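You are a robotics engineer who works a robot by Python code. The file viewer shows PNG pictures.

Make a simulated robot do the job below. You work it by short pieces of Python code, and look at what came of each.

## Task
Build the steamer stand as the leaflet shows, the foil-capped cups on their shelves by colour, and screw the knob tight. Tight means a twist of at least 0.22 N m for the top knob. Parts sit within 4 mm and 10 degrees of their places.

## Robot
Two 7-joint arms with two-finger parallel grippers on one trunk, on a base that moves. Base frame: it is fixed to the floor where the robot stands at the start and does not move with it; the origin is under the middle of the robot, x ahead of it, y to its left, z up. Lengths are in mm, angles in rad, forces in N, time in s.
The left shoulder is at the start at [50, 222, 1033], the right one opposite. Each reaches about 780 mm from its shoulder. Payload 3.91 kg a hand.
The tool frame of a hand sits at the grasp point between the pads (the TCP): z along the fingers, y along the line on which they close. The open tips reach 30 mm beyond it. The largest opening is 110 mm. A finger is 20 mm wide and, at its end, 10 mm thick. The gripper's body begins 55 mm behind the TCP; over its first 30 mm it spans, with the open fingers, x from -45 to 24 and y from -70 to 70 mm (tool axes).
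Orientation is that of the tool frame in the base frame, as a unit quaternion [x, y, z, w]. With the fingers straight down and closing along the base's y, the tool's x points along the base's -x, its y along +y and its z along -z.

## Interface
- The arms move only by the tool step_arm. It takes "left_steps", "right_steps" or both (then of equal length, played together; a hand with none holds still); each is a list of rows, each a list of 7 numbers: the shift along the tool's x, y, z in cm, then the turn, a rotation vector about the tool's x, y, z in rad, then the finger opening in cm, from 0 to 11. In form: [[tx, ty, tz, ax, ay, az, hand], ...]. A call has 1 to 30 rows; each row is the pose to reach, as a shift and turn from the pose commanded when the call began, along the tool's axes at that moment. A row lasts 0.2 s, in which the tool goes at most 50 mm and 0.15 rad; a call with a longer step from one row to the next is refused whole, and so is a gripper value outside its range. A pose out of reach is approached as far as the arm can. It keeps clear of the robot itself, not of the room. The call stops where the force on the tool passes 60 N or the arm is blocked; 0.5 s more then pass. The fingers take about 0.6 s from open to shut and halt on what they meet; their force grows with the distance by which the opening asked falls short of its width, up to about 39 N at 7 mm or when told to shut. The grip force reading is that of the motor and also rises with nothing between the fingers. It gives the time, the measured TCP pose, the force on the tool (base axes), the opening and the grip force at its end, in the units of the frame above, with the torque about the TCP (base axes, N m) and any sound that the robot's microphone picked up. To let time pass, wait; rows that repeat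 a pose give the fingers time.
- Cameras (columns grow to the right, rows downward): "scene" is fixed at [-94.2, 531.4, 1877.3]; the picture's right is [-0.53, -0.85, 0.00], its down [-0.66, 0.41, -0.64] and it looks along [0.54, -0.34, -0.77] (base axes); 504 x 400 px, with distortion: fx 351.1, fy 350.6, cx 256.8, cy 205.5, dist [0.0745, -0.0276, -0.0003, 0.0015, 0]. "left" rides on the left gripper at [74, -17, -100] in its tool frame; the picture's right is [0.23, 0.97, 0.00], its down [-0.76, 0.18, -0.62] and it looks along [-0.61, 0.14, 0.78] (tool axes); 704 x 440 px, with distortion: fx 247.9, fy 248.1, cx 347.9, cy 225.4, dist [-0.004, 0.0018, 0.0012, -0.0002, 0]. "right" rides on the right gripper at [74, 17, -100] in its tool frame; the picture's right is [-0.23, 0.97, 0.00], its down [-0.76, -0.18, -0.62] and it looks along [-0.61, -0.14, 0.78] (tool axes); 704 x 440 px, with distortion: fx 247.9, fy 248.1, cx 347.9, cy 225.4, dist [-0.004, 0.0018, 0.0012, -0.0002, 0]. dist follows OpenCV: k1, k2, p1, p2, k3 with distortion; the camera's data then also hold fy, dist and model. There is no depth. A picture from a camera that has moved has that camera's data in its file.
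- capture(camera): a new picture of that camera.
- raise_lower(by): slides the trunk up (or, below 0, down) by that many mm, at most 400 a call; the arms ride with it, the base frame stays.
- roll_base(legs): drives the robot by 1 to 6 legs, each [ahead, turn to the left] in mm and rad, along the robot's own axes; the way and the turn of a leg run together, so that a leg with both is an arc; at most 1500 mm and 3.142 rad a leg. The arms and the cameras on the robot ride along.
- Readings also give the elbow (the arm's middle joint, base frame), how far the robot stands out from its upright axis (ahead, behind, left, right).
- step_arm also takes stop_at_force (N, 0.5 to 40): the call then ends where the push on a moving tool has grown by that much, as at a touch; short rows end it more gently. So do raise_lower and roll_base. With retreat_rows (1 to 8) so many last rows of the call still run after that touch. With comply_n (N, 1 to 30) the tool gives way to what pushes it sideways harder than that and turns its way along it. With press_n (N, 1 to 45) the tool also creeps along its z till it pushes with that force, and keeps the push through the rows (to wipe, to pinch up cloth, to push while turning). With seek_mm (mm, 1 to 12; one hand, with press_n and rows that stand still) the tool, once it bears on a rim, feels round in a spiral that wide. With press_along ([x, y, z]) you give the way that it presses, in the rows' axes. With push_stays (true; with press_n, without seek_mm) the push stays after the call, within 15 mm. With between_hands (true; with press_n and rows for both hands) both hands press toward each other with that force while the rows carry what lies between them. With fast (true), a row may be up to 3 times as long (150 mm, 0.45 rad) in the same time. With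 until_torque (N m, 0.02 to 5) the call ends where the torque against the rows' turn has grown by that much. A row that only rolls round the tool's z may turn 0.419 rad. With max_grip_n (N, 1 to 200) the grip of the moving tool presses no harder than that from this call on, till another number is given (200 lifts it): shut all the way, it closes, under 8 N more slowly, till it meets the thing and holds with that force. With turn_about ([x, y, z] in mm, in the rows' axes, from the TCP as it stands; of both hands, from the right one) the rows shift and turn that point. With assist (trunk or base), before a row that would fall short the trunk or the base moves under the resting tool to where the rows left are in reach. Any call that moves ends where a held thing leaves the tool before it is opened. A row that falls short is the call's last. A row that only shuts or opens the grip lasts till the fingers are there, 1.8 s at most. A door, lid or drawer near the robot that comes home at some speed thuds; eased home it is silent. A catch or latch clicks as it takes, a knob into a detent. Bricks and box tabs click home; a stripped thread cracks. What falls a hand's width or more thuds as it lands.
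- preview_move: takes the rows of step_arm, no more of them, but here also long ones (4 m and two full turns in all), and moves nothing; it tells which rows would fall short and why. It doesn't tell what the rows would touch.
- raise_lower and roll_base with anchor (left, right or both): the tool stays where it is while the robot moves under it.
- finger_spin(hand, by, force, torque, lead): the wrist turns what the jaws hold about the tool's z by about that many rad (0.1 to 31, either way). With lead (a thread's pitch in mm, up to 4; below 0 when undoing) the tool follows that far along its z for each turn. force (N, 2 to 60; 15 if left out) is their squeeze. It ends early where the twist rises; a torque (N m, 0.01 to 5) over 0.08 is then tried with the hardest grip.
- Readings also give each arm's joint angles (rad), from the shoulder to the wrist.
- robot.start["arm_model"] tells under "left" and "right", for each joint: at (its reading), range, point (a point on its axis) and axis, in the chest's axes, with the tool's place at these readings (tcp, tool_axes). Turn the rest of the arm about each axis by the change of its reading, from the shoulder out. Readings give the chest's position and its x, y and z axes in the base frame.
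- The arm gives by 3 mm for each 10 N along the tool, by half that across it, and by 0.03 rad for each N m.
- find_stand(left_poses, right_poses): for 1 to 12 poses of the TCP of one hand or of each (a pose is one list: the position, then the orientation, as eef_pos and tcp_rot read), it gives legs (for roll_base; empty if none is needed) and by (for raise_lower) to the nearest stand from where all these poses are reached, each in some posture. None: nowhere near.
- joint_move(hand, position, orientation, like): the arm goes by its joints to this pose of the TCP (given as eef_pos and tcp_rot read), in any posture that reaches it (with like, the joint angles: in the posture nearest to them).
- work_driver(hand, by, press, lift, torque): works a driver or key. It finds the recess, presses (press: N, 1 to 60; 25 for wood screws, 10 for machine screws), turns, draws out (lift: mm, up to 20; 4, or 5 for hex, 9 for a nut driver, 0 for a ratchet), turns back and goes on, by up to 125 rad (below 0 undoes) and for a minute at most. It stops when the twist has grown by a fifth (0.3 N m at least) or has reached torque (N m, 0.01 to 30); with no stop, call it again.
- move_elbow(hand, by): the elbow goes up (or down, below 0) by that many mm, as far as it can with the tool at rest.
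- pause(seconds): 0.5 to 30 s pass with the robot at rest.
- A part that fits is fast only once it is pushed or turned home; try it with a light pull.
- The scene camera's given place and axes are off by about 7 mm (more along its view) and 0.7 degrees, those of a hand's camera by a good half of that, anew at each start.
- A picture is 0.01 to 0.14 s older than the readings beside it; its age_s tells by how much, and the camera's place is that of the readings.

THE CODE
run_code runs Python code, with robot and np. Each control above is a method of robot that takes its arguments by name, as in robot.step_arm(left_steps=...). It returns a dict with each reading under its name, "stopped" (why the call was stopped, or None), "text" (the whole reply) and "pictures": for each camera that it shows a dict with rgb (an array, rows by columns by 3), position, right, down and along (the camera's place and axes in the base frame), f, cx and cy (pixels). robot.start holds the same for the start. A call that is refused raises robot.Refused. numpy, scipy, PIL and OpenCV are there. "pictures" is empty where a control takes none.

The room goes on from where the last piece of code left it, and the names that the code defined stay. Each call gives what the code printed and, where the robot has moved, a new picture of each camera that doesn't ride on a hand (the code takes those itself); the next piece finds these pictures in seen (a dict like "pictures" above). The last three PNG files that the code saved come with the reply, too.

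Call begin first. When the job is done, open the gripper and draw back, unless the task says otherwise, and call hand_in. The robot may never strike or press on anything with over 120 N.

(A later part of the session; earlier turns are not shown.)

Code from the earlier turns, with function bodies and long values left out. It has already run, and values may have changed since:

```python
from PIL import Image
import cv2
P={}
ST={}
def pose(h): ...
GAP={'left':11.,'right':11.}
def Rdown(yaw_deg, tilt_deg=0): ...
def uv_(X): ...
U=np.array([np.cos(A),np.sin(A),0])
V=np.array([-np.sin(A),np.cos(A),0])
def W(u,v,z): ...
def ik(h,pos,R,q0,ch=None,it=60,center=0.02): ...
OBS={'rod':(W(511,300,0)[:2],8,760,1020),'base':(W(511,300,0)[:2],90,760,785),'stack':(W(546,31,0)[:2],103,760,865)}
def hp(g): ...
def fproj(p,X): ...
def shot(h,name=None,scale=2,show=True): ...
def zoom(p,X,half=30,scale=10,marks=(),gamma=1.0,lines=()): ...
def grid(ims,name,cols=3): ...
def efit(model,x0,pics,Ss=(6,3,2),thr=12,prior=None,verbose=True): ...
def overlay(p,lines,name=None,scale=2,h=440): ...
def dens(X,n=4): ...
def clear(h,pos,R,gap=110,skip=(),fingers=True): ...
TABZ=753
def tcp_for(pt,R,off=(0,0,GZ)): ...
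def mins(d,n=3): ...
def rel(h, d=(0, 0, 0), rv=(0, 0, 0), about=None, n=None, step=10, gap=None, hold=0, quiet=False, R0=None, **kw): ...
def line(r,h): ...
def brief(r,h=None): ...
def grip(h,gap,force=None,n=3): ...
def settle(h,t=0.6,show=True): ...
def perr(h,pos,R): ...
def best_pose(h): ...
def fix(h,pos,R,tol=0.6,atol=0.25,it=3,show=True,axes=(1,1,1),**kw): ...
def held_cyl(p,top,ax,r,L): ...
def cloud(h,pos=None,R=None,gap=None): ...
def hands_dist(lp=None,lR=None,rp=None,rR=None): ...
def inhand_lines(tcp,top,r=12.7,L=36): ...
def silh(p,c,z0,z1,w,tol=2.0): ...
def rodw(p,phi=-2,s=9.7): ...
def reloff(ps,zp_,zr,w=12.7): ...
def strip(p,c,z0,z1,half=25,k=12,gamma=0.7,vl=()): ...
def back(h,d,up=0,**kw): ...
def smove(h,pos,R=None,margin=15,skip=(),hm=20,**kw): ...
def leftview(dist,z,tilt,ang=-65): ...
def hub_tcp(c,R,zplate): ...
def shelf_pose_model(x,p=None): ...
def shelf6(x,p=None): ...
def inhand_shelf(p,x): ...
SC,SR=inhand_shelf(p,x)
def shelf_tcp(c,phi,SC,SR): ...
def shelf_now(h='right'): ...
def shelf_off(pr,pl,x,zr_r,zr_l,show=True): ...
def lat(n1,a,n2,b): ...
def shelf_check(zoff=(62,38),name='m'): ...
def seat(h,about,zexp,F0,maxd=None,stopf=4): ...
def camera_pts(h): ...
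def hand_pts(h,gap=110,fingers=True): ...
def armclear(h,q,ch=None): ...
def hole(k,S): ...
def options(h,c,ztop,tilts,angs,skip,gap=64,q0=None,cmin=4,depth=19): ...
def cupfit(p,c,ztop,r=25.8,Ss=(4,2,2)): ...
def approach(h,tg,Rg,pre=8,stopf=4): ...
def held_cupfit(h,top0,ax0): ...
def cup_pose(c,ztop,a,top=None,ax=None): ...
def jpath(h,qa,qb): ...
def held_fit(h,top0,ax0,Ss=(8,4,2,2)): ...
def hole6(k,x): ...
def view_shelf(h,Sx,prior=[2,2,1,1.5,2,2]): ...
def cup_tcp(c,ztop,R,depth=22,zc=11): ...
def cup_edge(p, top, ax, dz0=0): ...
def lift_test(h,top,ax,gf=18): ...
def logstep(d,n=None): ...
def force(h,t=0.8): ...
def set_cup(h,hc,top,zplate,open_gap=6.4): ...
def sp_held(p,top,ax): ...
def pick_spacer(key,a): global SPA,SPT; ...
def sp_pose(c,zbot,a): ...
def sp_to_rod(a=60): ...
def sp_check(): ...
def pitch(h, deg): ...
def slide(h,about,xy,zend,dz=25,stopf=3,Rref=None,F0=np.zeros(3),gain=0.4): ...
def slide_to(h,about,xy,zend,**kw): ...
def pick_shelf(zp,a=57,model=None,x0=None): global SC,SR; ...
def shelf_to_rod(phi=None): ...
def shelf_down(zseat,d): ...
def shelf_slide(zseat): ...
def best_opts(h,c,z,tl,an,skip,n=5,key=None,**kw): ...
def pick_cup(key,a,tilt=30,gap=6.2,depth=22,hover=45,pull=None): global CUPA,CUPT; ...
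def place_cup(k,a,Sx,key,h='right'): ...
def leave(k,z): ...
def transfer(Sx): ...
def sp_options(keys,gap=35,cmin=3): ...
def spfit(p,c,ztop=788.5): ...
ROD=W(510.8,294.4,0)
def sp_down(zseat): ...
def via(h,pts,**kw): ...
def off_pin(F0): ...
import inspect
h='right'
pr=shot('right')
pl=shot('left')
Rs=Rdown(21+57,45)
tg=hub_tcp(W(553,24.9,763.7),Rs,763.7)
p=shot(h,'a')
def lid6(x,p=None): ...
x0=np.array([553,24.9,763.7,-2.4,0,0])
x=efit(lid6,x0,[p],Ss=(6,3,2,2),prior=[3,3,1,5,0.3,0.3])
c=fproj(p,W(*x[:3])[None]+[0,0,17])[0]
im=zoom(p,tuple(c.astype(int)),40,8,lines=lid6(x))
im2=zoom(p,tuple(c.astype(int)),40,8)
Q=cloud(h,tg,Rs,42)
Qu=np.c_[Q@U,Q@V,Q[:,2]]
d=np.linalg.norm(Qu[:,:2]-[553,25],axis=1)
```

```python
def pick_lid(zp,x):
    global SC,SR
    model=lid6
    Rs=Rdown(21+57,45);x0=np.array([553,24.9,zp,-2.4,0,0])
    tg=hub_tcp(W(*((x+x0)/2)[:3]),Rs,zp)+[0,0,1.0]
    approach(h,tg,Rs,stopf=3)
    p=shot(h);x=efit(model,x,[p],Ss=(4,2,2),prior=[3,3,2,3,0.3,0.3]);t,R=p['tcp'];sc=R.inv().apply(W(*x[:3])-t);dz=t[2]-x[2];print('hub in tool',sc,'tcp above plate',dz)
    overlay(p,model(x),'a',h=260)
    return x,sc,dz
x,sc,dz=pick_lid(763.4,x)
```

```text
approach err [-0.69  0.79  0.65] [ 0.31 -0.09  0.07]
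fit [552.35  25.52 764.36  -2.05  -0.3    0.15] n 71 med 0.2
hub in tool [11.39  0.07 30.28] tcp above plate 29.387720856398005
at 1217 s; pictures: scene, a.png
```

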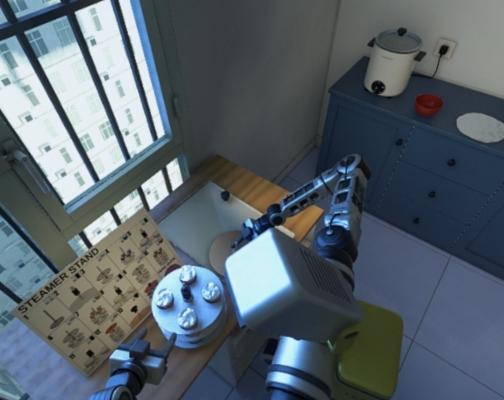

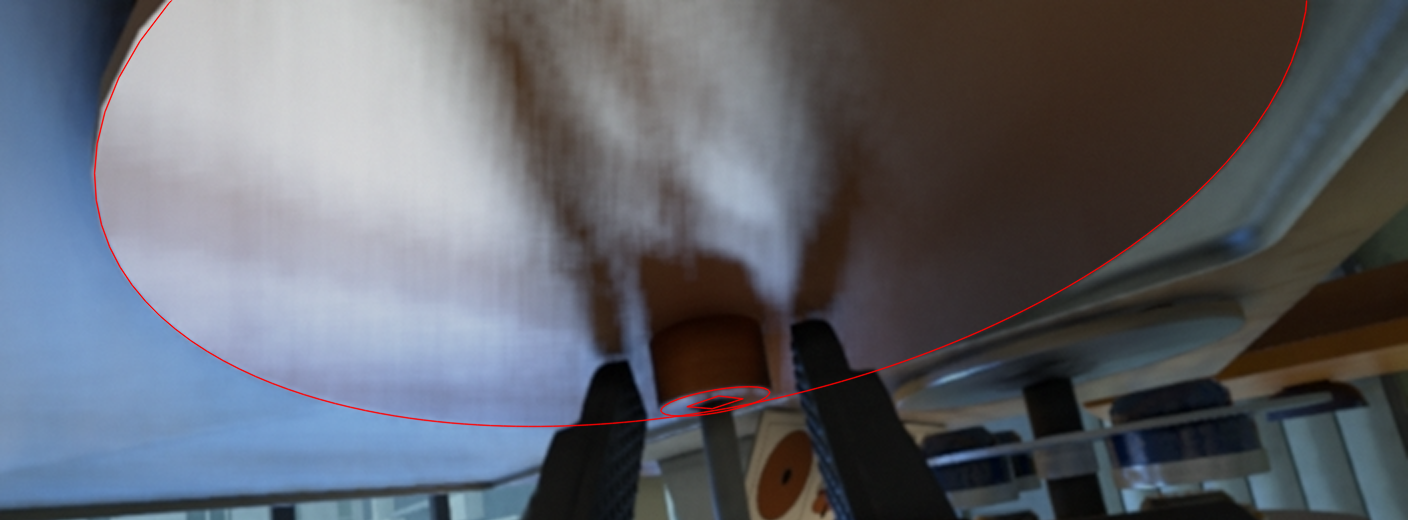

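```python
pg,Rg_=best_pose(h)
grip(h,0,force=200,n=5)
r=rel(h,[0,0,12],step=3,quiet=True);F,T=force(h,1.5);print('load',F,T)
xg=x.copy();xg[3]=-2.5
p=shot(h);x=efit(lid6,xg+[0,0,12,0,0,0],[p],Ss=(6,3,2,2),prior=[3,3,3,1,3,3])
SC,SR=inhand_shelf(p,x);print(SC,ST['right_finger_gap'])
print(np.degrees(uv_((p['tcp'][1]*Rg_.inv()).as_rotvec())))
overlay(p,lid6(x),'a',h=260)
```

```text
right t 1218.2 uvz [544.53  14.41 793.6 ] F [-0.61 -0.19  2.6 ] T [0.02 0.06 0.01] gap 28.7 gf 38.3
load [ 0.01  0.06 -2.73] [-0.05  0.02  0.01]
fit [552.6   24.63 775.05  -2.34  -0.18  -0.03] n 73 med 0.14
[11.45  0.53 29.87] 28.7
[-0.   -0.06 -0.03]
at 1221 s; pictures: scene, a.png
```

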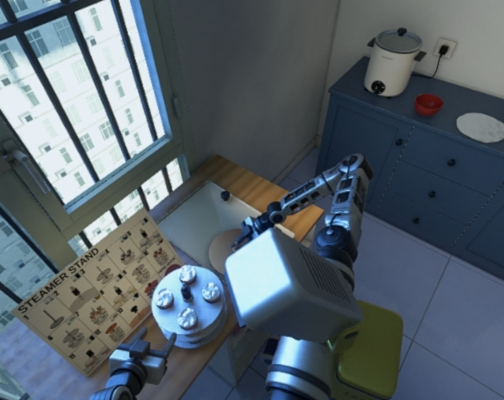

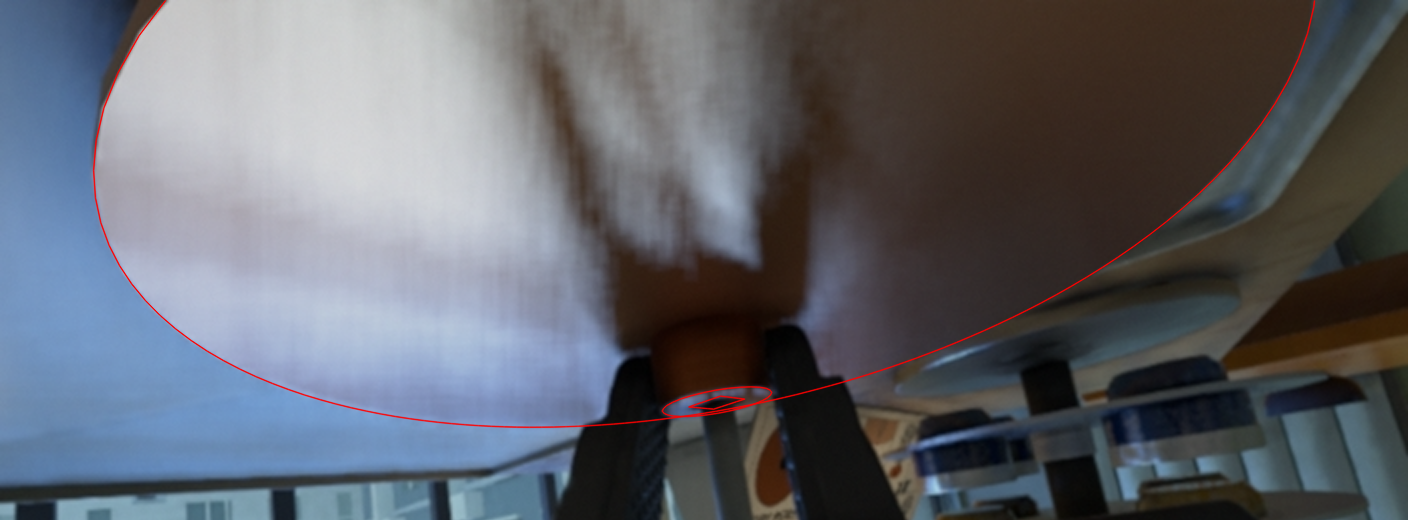

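```python
F0=np.array([0,0,-2.7])
off_pin(F0)
print(uv_(pose(h)[0]+pose(h)[1].apply(SC)))
assert (pose(h)[0]+pose(h)[1].apply(SC))[2]>850
OBS.pop('stack',None);OBS.pop('stackhub',None)
shelf_to_rod()
def lid_check(name='m',zlo=60,zhi=30):
    F,T=force(h,0.8)
    pr,x0=shelf_now();x=efit(lid6,x0,[pr],Ss=(3,2,2),prior=[2,2,2,0.1,2,2]);pl=shot('left')
    z=x[2];n2,o2,w2=silh(pl,ROD,940,965,12.6,2.5)
    d=(ROD-pr['position'])[:2];d/=np.linalg.norm(d);n1=np.array([-d[1],d[0],0])
    o=(W(*x[:3])-ROD)@n2;print('F',uv_(F-F0),'model',x0,'left: part by right arm',round(o,2),'spacer',o2,w2,'right: part',(W(*x[:3])-ROD)@n1)
    Image.fromarray(np.hstack([strip(pr,ROD,z-zlo,z+zhi,k=10,vl=(-15,0,15)),strip(pl,ROD,z-zlo,z+zhi,half=25,k=10,vl=(-15+0.5,0.5,15+0.5))])).save(name+'.png')
    P['l']=pl;P['r']=pr
    return x,n1,n2
x,n1,n2=lid_check()
```

```text
z 775.1 [ 0.3   0.22 -0.18]
 z 794.1 [-0.32 -0.23 -0.17]
 z 811.3 [ 0.22 -0.14 -0.08]
 z 829.2 [ 0.14  0.16 -0.1 ]
 z 847.2 [ 0.04 -0.01 -0.1 ]
 z 864.6 [-0.44 -0.    0.3 ]
[551.95  25.55 865.08]
fit [ 510.53  295.18 1017.13   -2.68    0.42   -0.06] n 106 med 0.24
F [ 0.14  0.13 -0.09] model [ 510.48  295.19 1016.92   -2.68    0.3     0.03] left: part by right arm 0.1 spacer -0.7487248821414827 12.098184764540191 right: part 0.6961812364626568
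at 1242 s; pictures: scene, m.png
```

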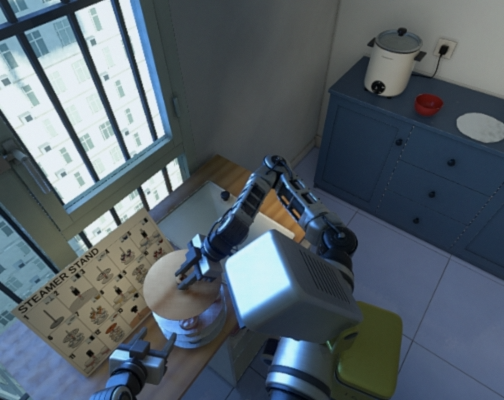

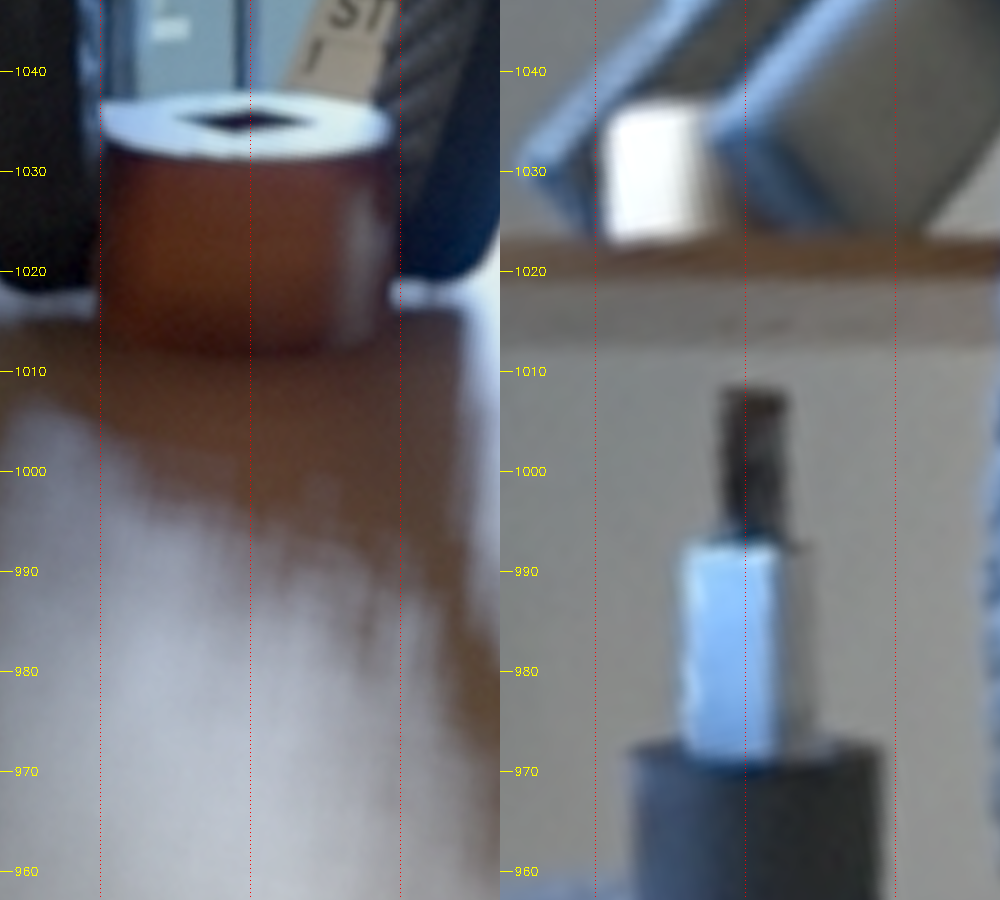

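```python
rel(h,lat(n1,-0.5,n2,0.5)+[0,0,-1],step=1,quiet=True)
r=rel(h,[0,0,-15],step=1.5,stop_at_force=3,quiet=True)
x,n1,n2=lid_check(zlo=45,zhi=30)
```

```text
fit [ 513.52  293.63 1000.52   -2.74    0.37    0.06] n 105 med 0.21
F [-0.    0.04 -0.5 ] model [ 513.25  293.65 1000.32   -2.74    0.21    0.11] left: part by right arm 2.1 spacer -0.756133347393539 12.090632712294493 right: part -2.6240192118442374
at 1246 s; pictures: scene, m.png
```

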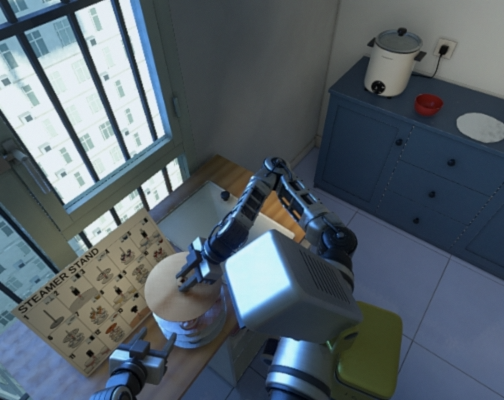

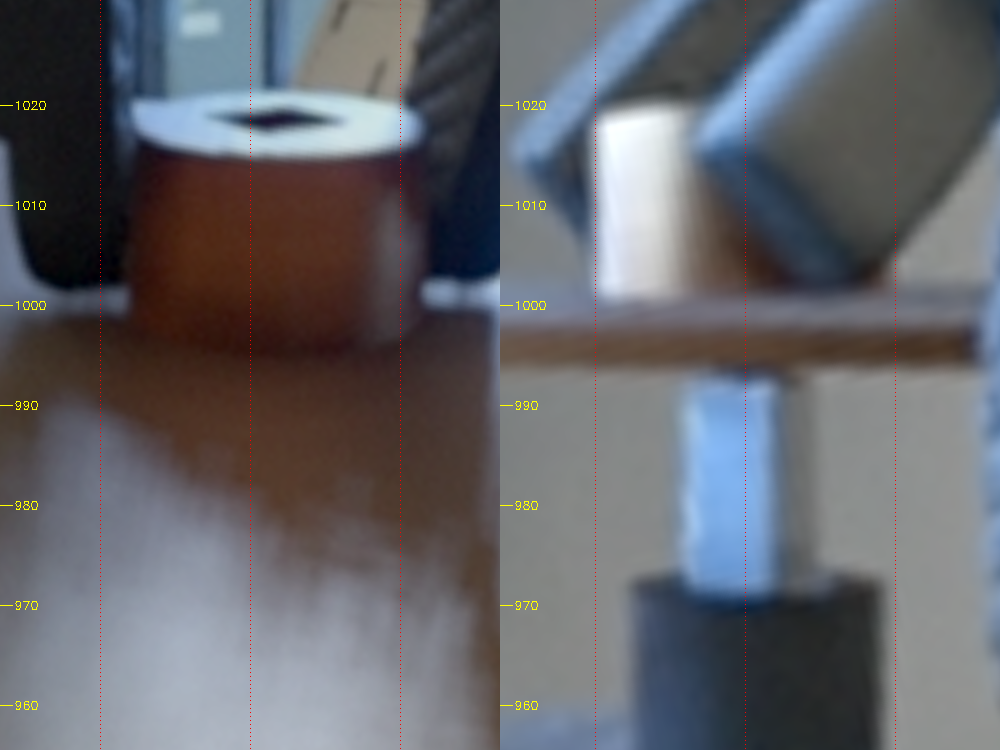

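```python
rel(h,lat(n1,1.9,n2,-0.9)+[0,0,-2],step=0.8,quiet=True,stop_at_force=3)
x,n1,n2=lid_check(zlo=45,zhi=30)
```

```text
fit [510.3  295.91 998.12  -2.61   0.37  -0.04] n 106 med 0.2
F [ 0.    0.2  -0.19] model [510.1  295.93 997.93  -2.61   0.23   0.02] left: part by right arm 0.21 spacer -0.7552888145716068 12.093704010632843 right: part 1.341879313053238
at 1248 s; pictures: scene, m.png
```

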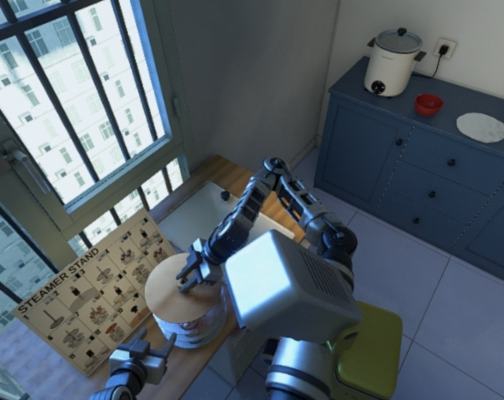

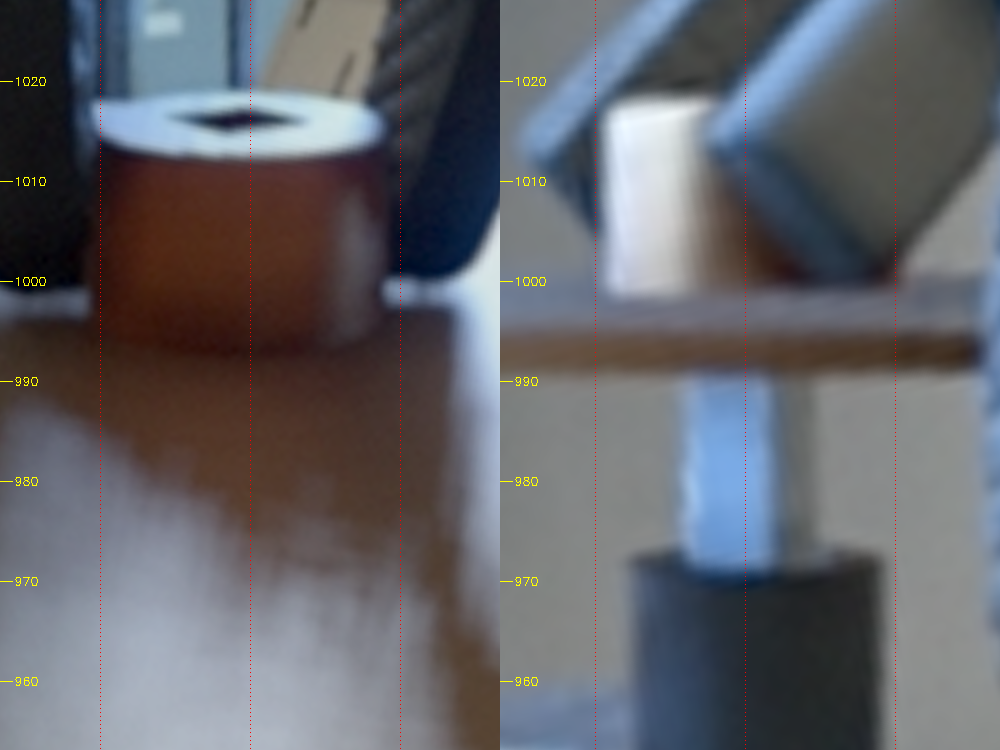

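```python
r=rel(h,lat(n1,-1.0,n2,0.3)+[0,0,-1],step=0.8,quiet=True,stop_at_force=3)
pp,RR=best_pose(h);print(uv_(pp+RR.apply(SC)))
r=rel(h,[0,0,-9],step=1,quiet=True,stop_at_force=3)
x,n1,n2=lid_check(zlo=35,zhi=35)
```

```text
[510.9  294.24 997.2 ]
fit [510.54 294.33 989.78  -2.56   0.33  -0.01] n 109 med 0.23
F [0.42 0.4  0.15] model [510.37 294.34 989.61  -2.56   0.21   0.04] left: part by right arm -0.27 spacer -0.6558542592068433 12.13619833097177 right: part 0.15802951327226145
at 1252 s; pictures: scene, m.png
```

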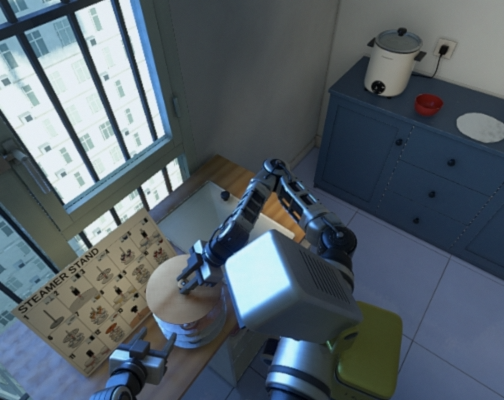

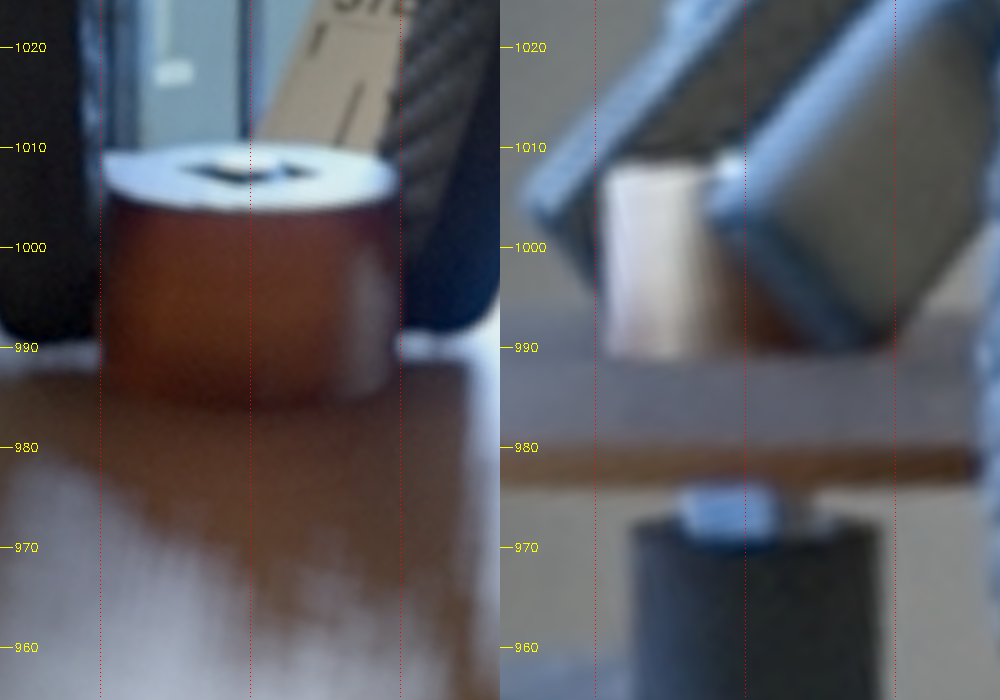

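```python
z=seat(h,SC,975,F0,stopf=4);print(z)
x,n1,n2=lid_check(zlo=25,zhi=45)
```

```text
z 989.6 F [ 0.28  0.4  -0.11]
right t 1255.3 uvz [ 504.83  283.51 1003.3 ] F [-0.91  0.14 -2.2 ] T [-0.03  0.03  0.01] gap 28.7 gf 39.5
  > stopped in row 12 (right hand): the force on the tool changed by as much as was asked; the commanded pose now lies on the row's line, as far along as the tool got
 z 974.2 F [-0.03 -0.14 -0.22]
974.1833172251386
fit [511.46 295.32 974.44  -2.6    0.37  -0.03] n 104 med 0.23
F [-0.03 -0.07  0.09] model [511.4  295.33 974.25  -2.59   0.28   0.06] left: part by right arm 1.0 spacer -0.7633248280745839 11.92386773669631 right: part 0.057722216694160056
at 1257 s; pictures: scene, m.png
```

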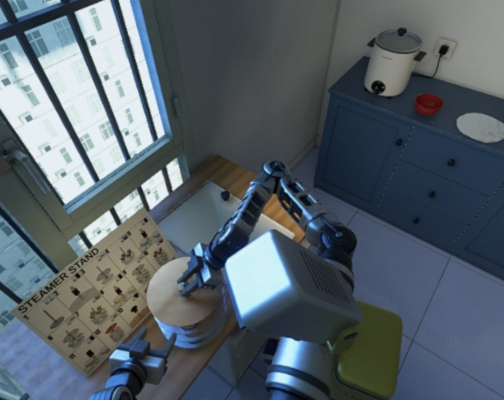

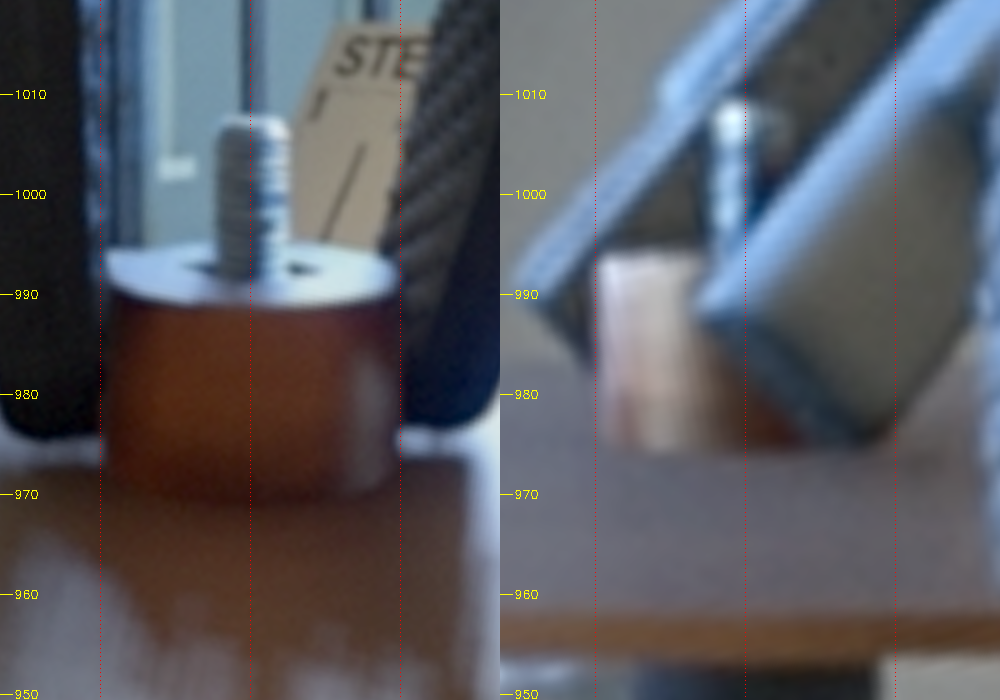

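```python
grip(h,4.4,n=4);back(h,45,up=35,quiet=True)
OBS['stand']=(OBS['stand'][0],103,750,975);OBS['hub']=(OBS['hub'][0],15,750,993)
settle(h,0.5,False);pr=shot('right');pl=shot('left')
xl=efit(lid6,np.array([511,294.5,974.5,-2.5,0,0]),[pr],Ss=(4,2,2),prior=[2,2,2,2,2,2])
grid([strip(pr,ROD,960,1020,half=22,k=10),strip(pl,ROD,960,1020,half=22,k=10)],'m',2)
overlay(pr,lid6(xl),'a',h=300)
print(ST['right_joint angles'],uv_(np.array(ST['chest_position'])) if 'chest_position' in ST else [k for k in ST])
```

```text
right t 1258.1 uvz [ 504.91  283.7  1003.5 ] F [-0.42 -0.27  0.7 ] T [ 0.01 -0.   -0.01] gap 43.6 gf 0.0
fit [511.49 295.27 975.01  -2.09   0.15  -0.15] n 108 med 0.11
[1.667, 0.805, -1.203, 2.381, 1.321, -1.309, 0.916] ['stopped', 'text', 'time_s', 'left_eef_pos', 'left_tcp_rot', 'left_contact_force', 'left_wrist_torque', 'left_finger_gap', 'left_grasp_force', 'left_joint angles', 'left_elbow', 'right_eef_pos', 'right_tcp_rot', 'right_contact_force', 'right_wrist_torque', 'right_finger_gap', 'right_grasp_force', 'right_joint angles', 'right_elbow', 'trunk travel left (down, up)', 'robot x, y, heading', 'stands out', 'chest position', 'chest axes', 'arm_model', "right joints allow a turn about the tool's z of", "left joints allow a turn about the tool's z of", 'stops so far', 'stopped in leg 1', 'left_mean force', 'right_mean force', 'stopped in row 5 (right hand)', 'stopped in row 9 (right hand)', 'stopped in row 4 (right hand)', 'stopped in row 3 (right hand)', 'stopped in row 11 (right hand)', 'stopped in row 12 (left hand)', 'stopped in row 8 (right hand)', 'stopped in row 10 (right hand)', 'stopped in row 13 (right hand)', 'stopped in row 7 (right hand)', 'stopped in row 12 (right hand)']
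at 1260 s; pictures: scene, m.png, a.png
```

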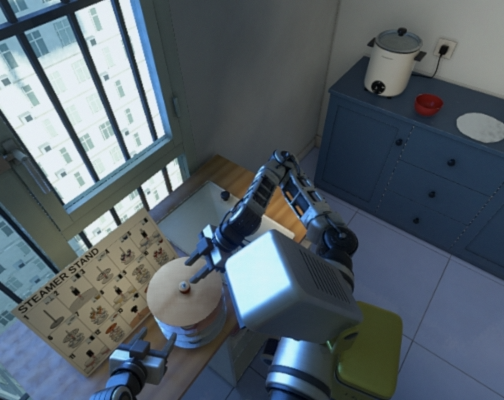

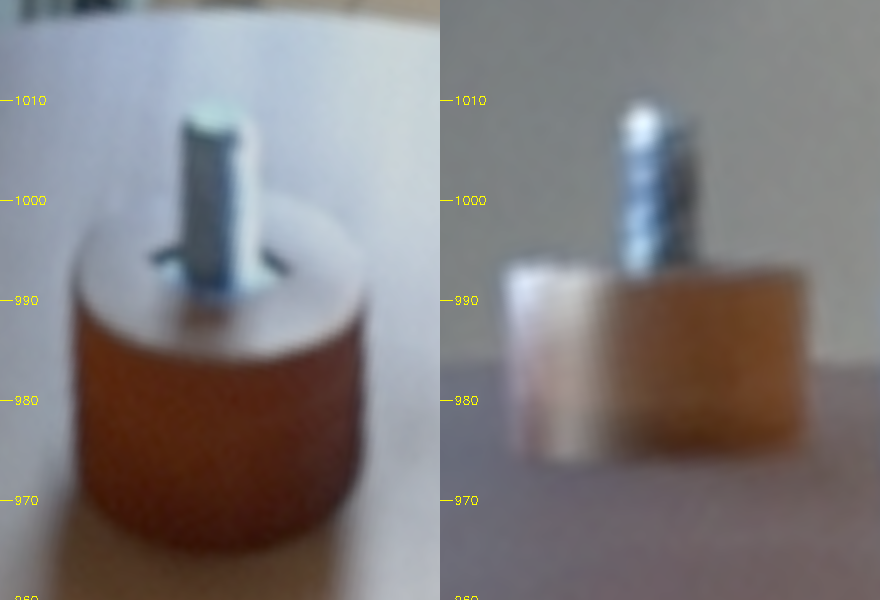

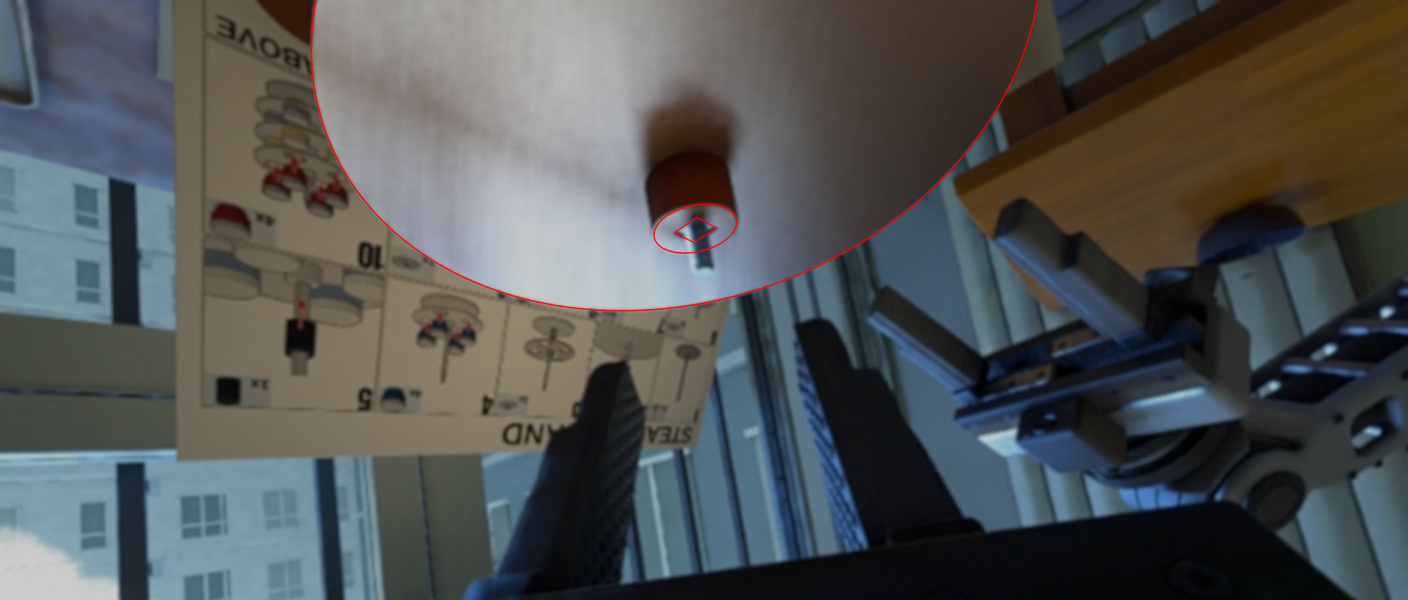

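```python
for k in ['trunk travel left (down, up)','robot x, y, heading','chest position',"right joints allow a turn about the tool's z of",'stands out']: print(k,ST[k])
print([ (j['range']) for j in robot.start['arm_model']['right']['joints']] if 'joints' in robot.start['arm_model']['right'] else robot.start['arm_model']['right'])
q0=ST['right_joint angles']
for a in range(-180,180,30):
    R=Rdown(21+a,0);o=ik(h,W(758,-157,801),R,q0,it=60);o2=ik(h,ROD+[0,0,1050],R,q0,it=60)
    print(a,np.round(o[0],2),round(o[1],1),round(o[2],2),'|',np.round(o2[0],2),round(o2[1],1),round(o2[2],2))
```

```text
trunk travel left (down, up) [-340.0, 143.0]
robot x, y, heading [30.3, 237.8, 0.63]
chest position [30.8, 240.4, 1097.8]
right joints allow a turn about the tool's z of [2.094, -4.014]
stands out [444.0, 293.0, 545.0, 491.0]
{'at': [1.78233, 0.09966, -1.12486, 1.85703, -1.2144, 1.94273, -1.26833], 'range': [[-1.15192, 2.96706], [-0.40143, 2.56563], [-2.56563, 2.56563], [0.03491, 2.51327], [-2.86234, 2.86234], [-2.00713, 2.00713], [-3.00197, 3.00197]], 'point': [[50.0, -157.8, 0.0], [50.0, -222.2, 0.0], [136.9, -231.1, 18.7], [339.5, -233.9, 71.0], [332.6, -148.8, 111.0], [278.2, 25.4, 182.2], [278.2, 25.4, 127.2]], 'axis': [[0.0, -1.0, 0.0], [0.21, 0.0, -0.9777], [0.9728, -0.0996, 0.209], [-0.2315, -0.4291, 0.8731], [-0.2773, 0.8893, 0.3635], [-0.9546, -0.2978, 0.0002], [-0.0002, 0.0001, -1.0]], 'slides': [False, False, False, False, False, False, False], 'tcp': [278.2, 25.4, -7.8], 'tool_axes': [[-1.0, 0.0, 0.0002], [0.0, 1.0, 0.0001], [-0.0002, 0.0001, -1.0]]}
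-180 [ 1.32  0.84 -1.49  0.58  1.57 -1.37 -3.  ] 42.9 0.0 | [ 2.09  0.32 -1.73  1.64  2.06 -1.55 -1.6 ] 0.0 0.46
-150 [ 1.32  0.85 -1.5   0.61  1.57 -1.37 -3.  ] 197.4 0.0 | [ 2.07  0.32 -1.71  1.64  2.04 -1.56 -2.12] 0.0 0.45
-120 [ 1.3   0.84 -1.41  0.58  1.51 -1.39  2.09] 0.0 0.54 | [ 2.68 -0.07 -2.53  1.64  2.86 -1.09  3.  ] 30.7 0.0
-90 [ 1.3   0.84 -1.43  0.58  1.52 -1.39  1.56] 0.0 0.54 | [ 2.49  0.14 -2.25  1.64  2.53 -1.21  2.81] 0.0 0.19
-60 [ 1.3   0.84 -1.43  0.58  1.53 -1.39  1.04] 0.0 0.54 | [ 2.25  0.27 -1.94  1.64  2.22 -1.41  2.5 ] 0.0 0.5
-30 [ 1.3   0.84 -1.43  0.58  1.53 -1.39  0.52] 0.0 0.54 | [ 2.1   0.31 -1.75  1.64  2.07 -1.54  2.06] 0.0 0.47
0 [ 1.3   0.84 -1.44  0.58  1.53 -1.39 -0.01] 0.0 0.54 | [ 2.09  0.32 -1.74  1.64  2.06 -1.55  1.54] 0.0 0.46
30 [ 1.3   0.84 -1.44  0.58  1.53 -1.39 -0.53] 0.0 0.54 | [ 2.09  0.32 -1.74  1.64  2.06 -1.55  1.02] 0.0 0.46
60 [ 1.3   0.84 -1.44  0.58  1.53 -1.39 -1.05] 0.0 0.54 | [ 2.09  0.32 -1.74  1.64  2.06 -1.55  0.49] 0.0 0.46
90 [ 1.3   0.84 -1.44  0.58  1.53 -1.39 -1.58] 0.0 0.54 | [ 2.09  0.32 -1.74  1.64  2.06 -1.55 -0.03] 0.0 0.46
120 [ 1.31  0.84 -1.44  0.58  1.53 -1.39 -2.1 ] 0.0 0.54 | [ 2.09  0.32 -1.74  1.64  2.06 -1.55 -0.55] 0.0 0.46
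150 [ 1.32  0.84 -1.48  0.58  1.56 -1.38 -2.62] 0.0 0.38 | [ 2.09  0.32 -1.74  1.64  2.06 -1.55 -1.08] 0.0 0.46
at 1260 s; pictures: none, as the robot has not moved
```

```python
K=W(758.15,-157.17,786)
Rk=Rdown(21-20,45)
via(h,[(W(560,170,1050),Rdown(21+40,40)),(W(640,0,950),Rdown(21+5,40)),(K+[0,0,40]-Rk.apply([0,0,1.])*[1,1,0]*20,Rk)],gap=5.5)
settle(h,0.5,False);p1=shot(h,'k1',show=False);print(uv_(p1['position']))
grid([strip(p1,K,745,800,half=28,k=12,gamma=0.5)],'m',1)
Image.fromarray(p1['rgb']).resize((1408,880),Image.LANCZOS).save('a.png')
```

```text
[ 643.45 -102.15  842.6 ]
at 1266 s; pictures: scene, m.png, a.png
```

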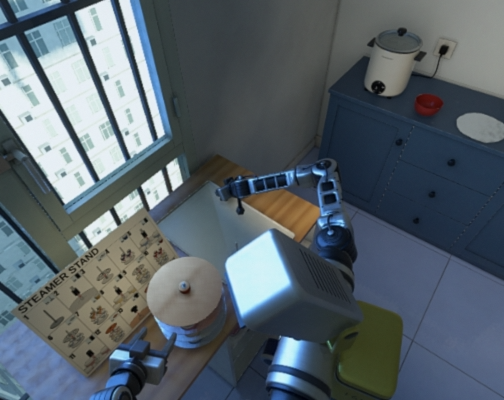

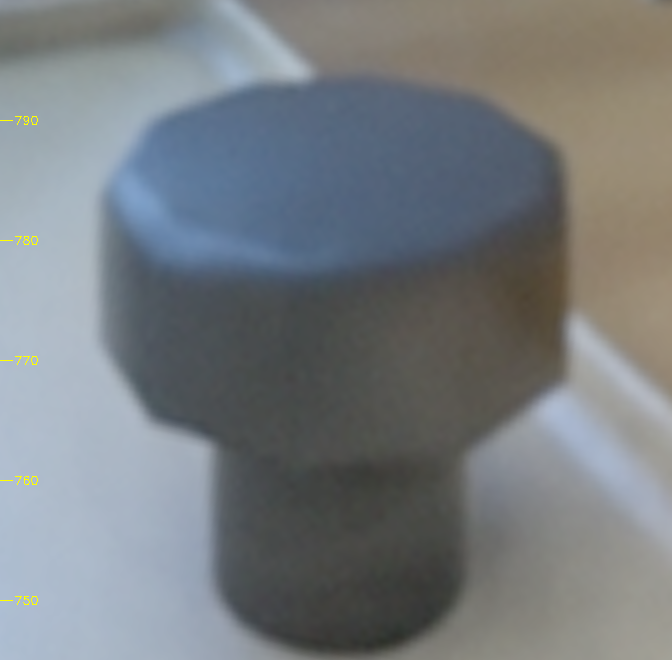

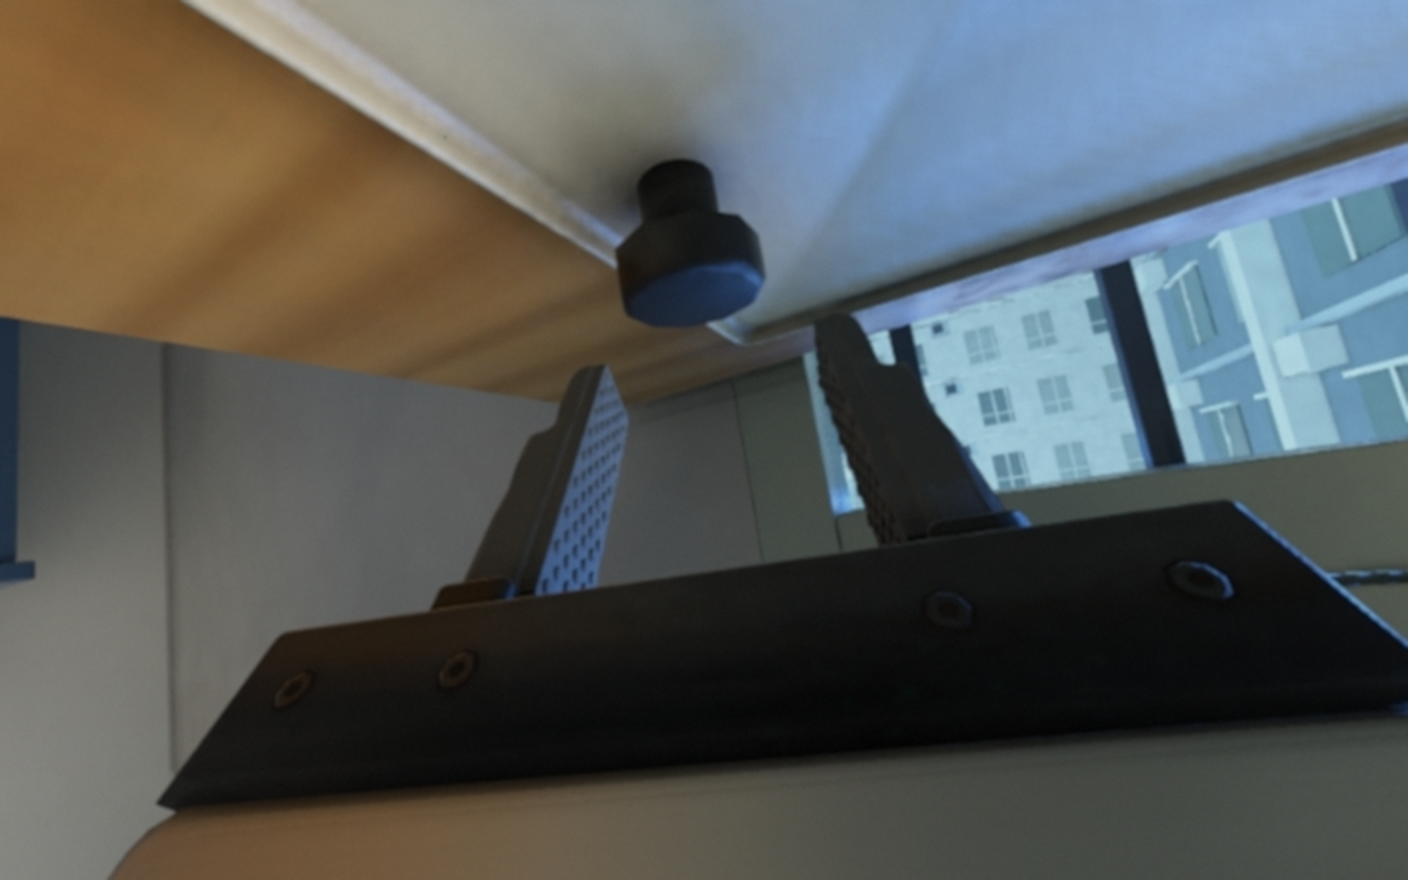

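```python
Rk=Rdown(21+0,0)
via(h,[(K+[0,0,60],Rk)],gap=5.5)
settle(h,0.5,False);p2=shot(h,'k2',show=False);print(uv_(p2['position']),ST['right_joint angles'],ST['chest position'])
def topview(p,c,z,half=28,k=12,gamma=0.5):
    ss=np.arange(half,-half,-1/k);A,B=np.meshgrid(ss,ss)   # up=+u, left=+v
    X=np.array([c[0],c[1],z])+B.reshape(-1,1)*U+A.reshape(-1,1)*V
    q=fproj(p,X).astype(np.float32).reshape(*A.shape,2)
    return cv2.remap((255*(p['rgb']/255.)**gamma).astype(np.uint8),q,None,cv2.INTER_CUBIC)
grid([topview(p1,K,785.3),topview(p2,K,785.3)],'m',2)
Image.fromarray(p2['rgb']).resize((1408,880),Image.LANCZOS).save('a.png')
```

```text
[ 689.49 -145.54  936.67] [1.381, 0.894, -1.426, 0.668, 1.506, -1.475, 0.035] [31.3, 240.0, 1100.2]
at 1268 s; pictures: scene, m.png, a.png
```

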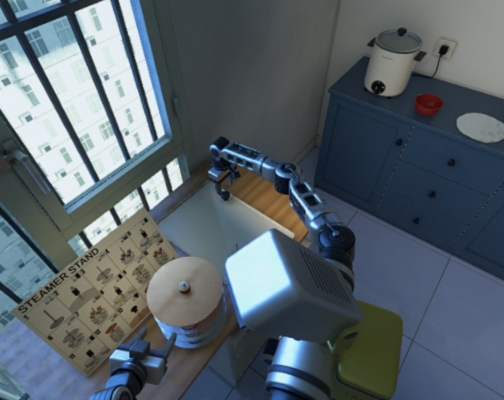

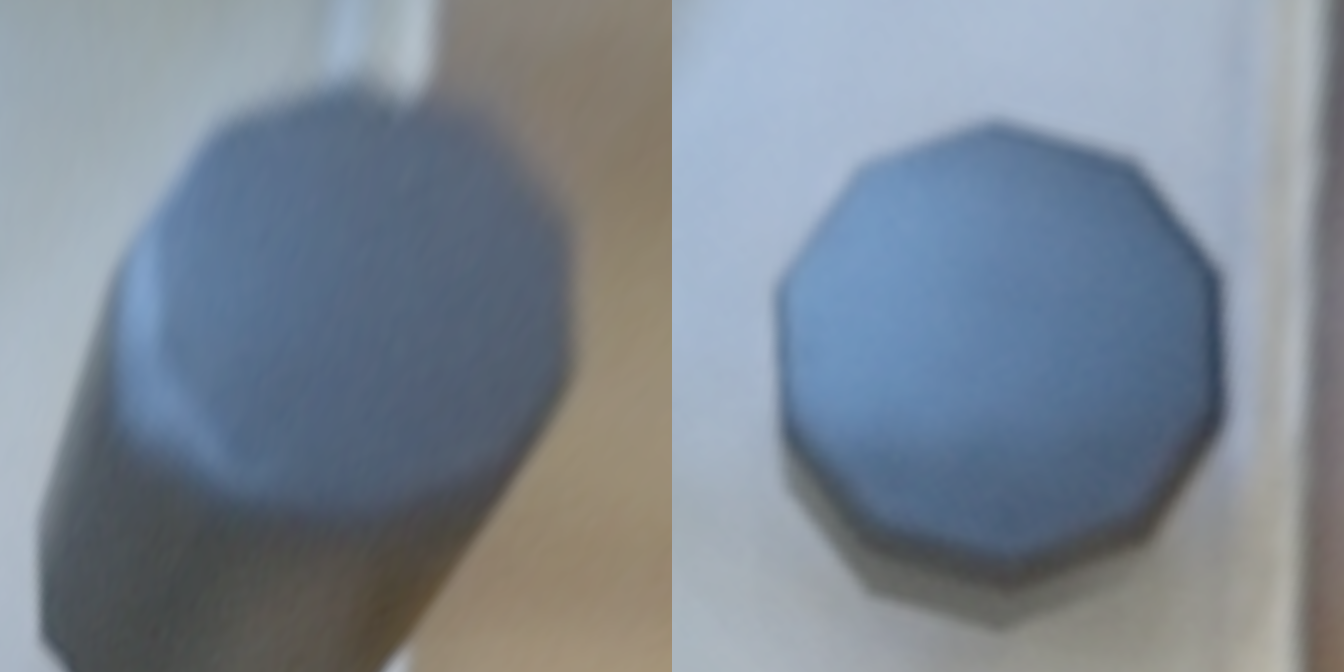

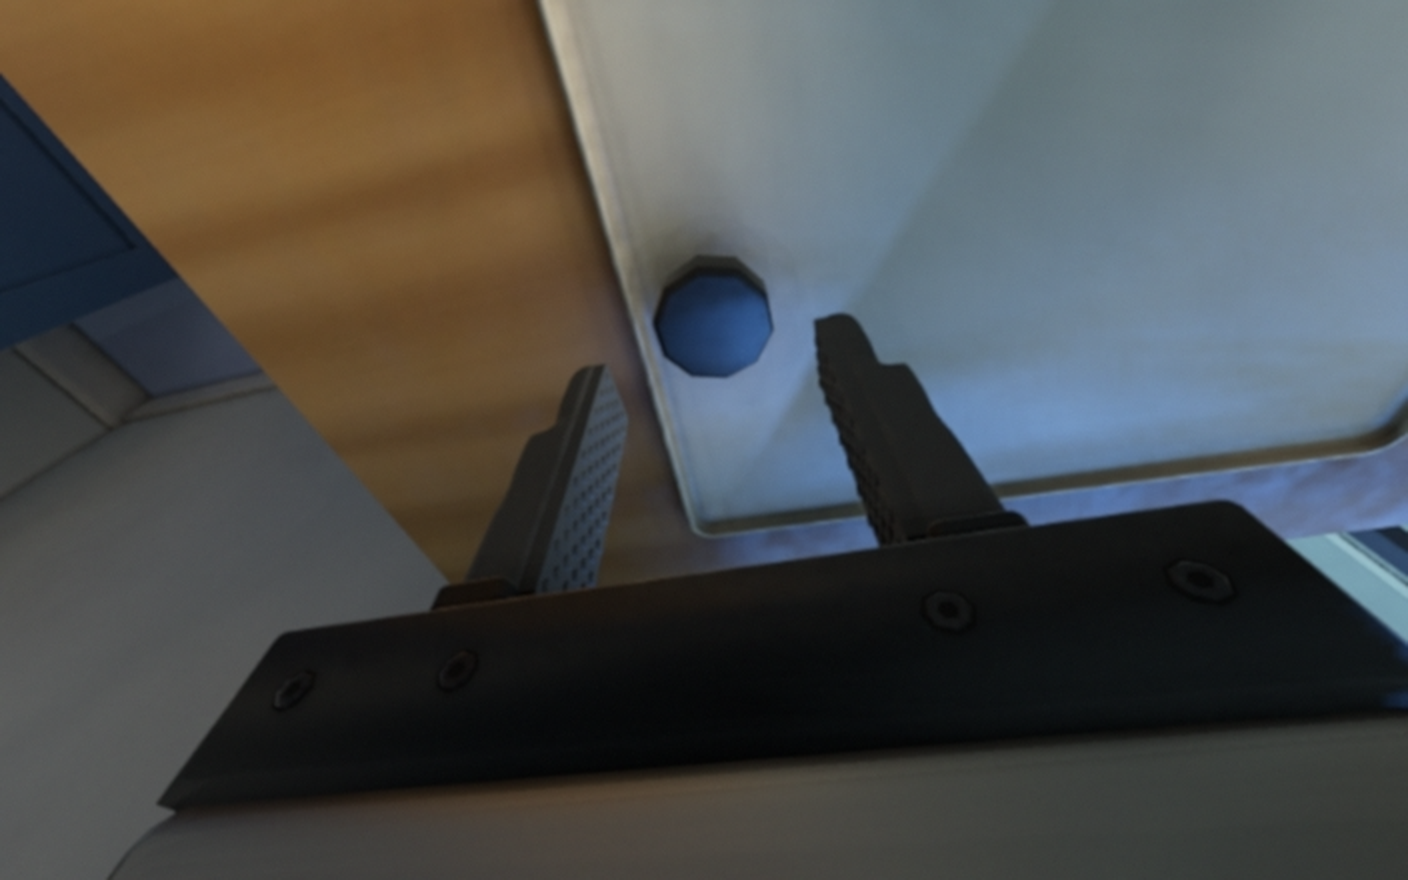

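```python
def poly10(c,r,phi,R=None):
    t=np.radians(21+phi+36*np.arange(11));L=np.c_[r*np.cos(t),r*np.sin(t),0*t]
    if R is not None: L=R.apply(L)
    return dens(L+c)
def knobm(x,p=None): return [poly10(W(*x[:3]),x[3],x[4])]
pp,RR=best_pose(h);print(uv_(pp),np.degrees(uv_((RR*Rk.inv()).as_rotvec())),uv_(pose(h)[0]))
xk=efit(knobm,[757,-156.6,785,19.6,1],[p2],Ss=(4,2,2),thr=8,prior=[3,3,0.5,1,3])
xk2=efit(knobm,xk,[p1,p2],Ss=(3,2,2),thr=8,prior=[3,3,2,1,3])
c=fproj(p2,W(*xk[:3])[None])[0];c1=fproj(p1,W(*xk[:3])[None])[0]
Image.fromarray(np.hstack([zoom(p2,tuple(c.astype(int)),45,7,lines=knobm(xk2),gamma=0.6),zoom(p1,tuple(c1.astype(int)),45,7,lines=knobm(xk2),gamma=0.6)])).save('a.png')
```

```text
[ 757.18 -157.62  845.67] [ 0.31  0.13 -0.04] [ 757.37 -157.48  845.1 ]
fit [ 756.63 -156.58  785.01   19.98    1.84] n 43 med 0.08
fit [ 755.66 -156.44  787.2    19.65    2.16] n 75 med 0.14
at 1268 s; pictures: a.png
```

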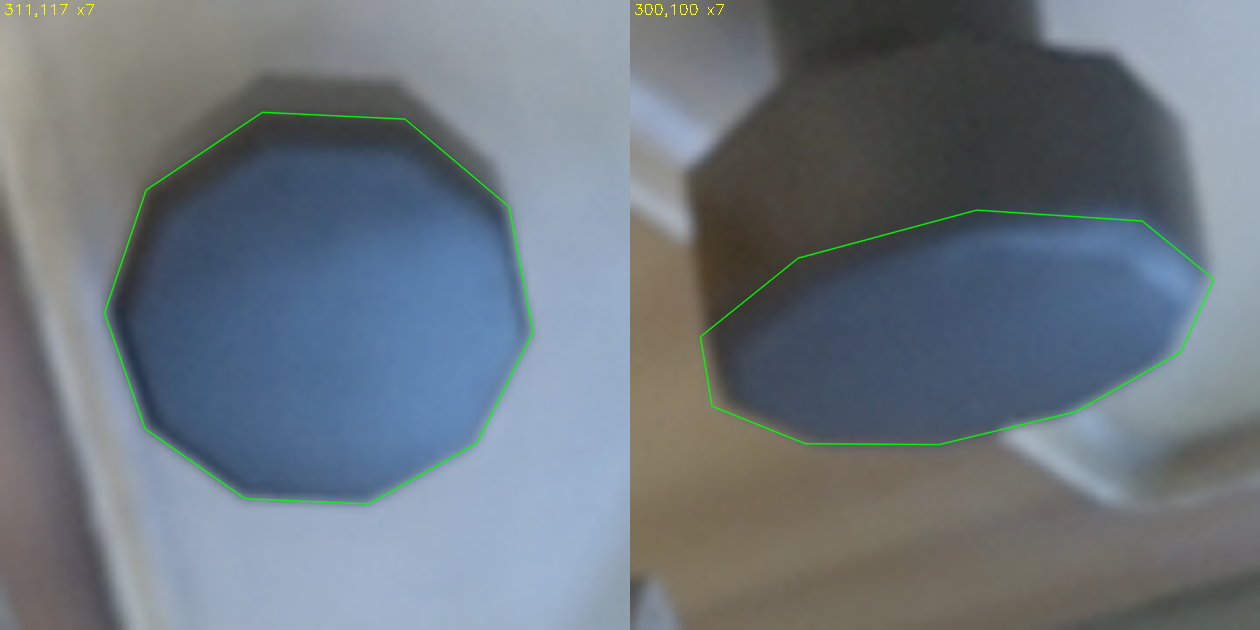

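```python
Rk=Rdown(21+1.8,0);Kc=W(756.6,-156.6,785)
GAP[h]=5.0
approach(h,Kc+[0,0,16.5],Rk,stopf=3)
p3=shot(h,'k3',show=False)
xk=efit(knobm,[756.6,-156.6,785,20,1.8],[p3],Ss=(4,2,2),thr=8,prior=[3,3,0.3,0.5,3])
t,R=p3['tcp'];print('knob in tool',R.inv().apply(W(*xk[:3])-t))
c=fproj(p3,W(*xk[:3])[None])[0]
Image.fromarray(zoom(p3,tuple(c.astype(int)),70,6,lines=knobm(xk),gamma=0.6)).save('a.png')
```

```text
approach err [-0.4   0.13 -0.53] [-0.09 -0.1   0.13]
fit [ 756.21 -157.23  785.     19.99    1.82] n 38 med 0.21
knob in tool [ 0.05 -0.73 15.98]
at 1272 s; pictures: scene, a.png
```

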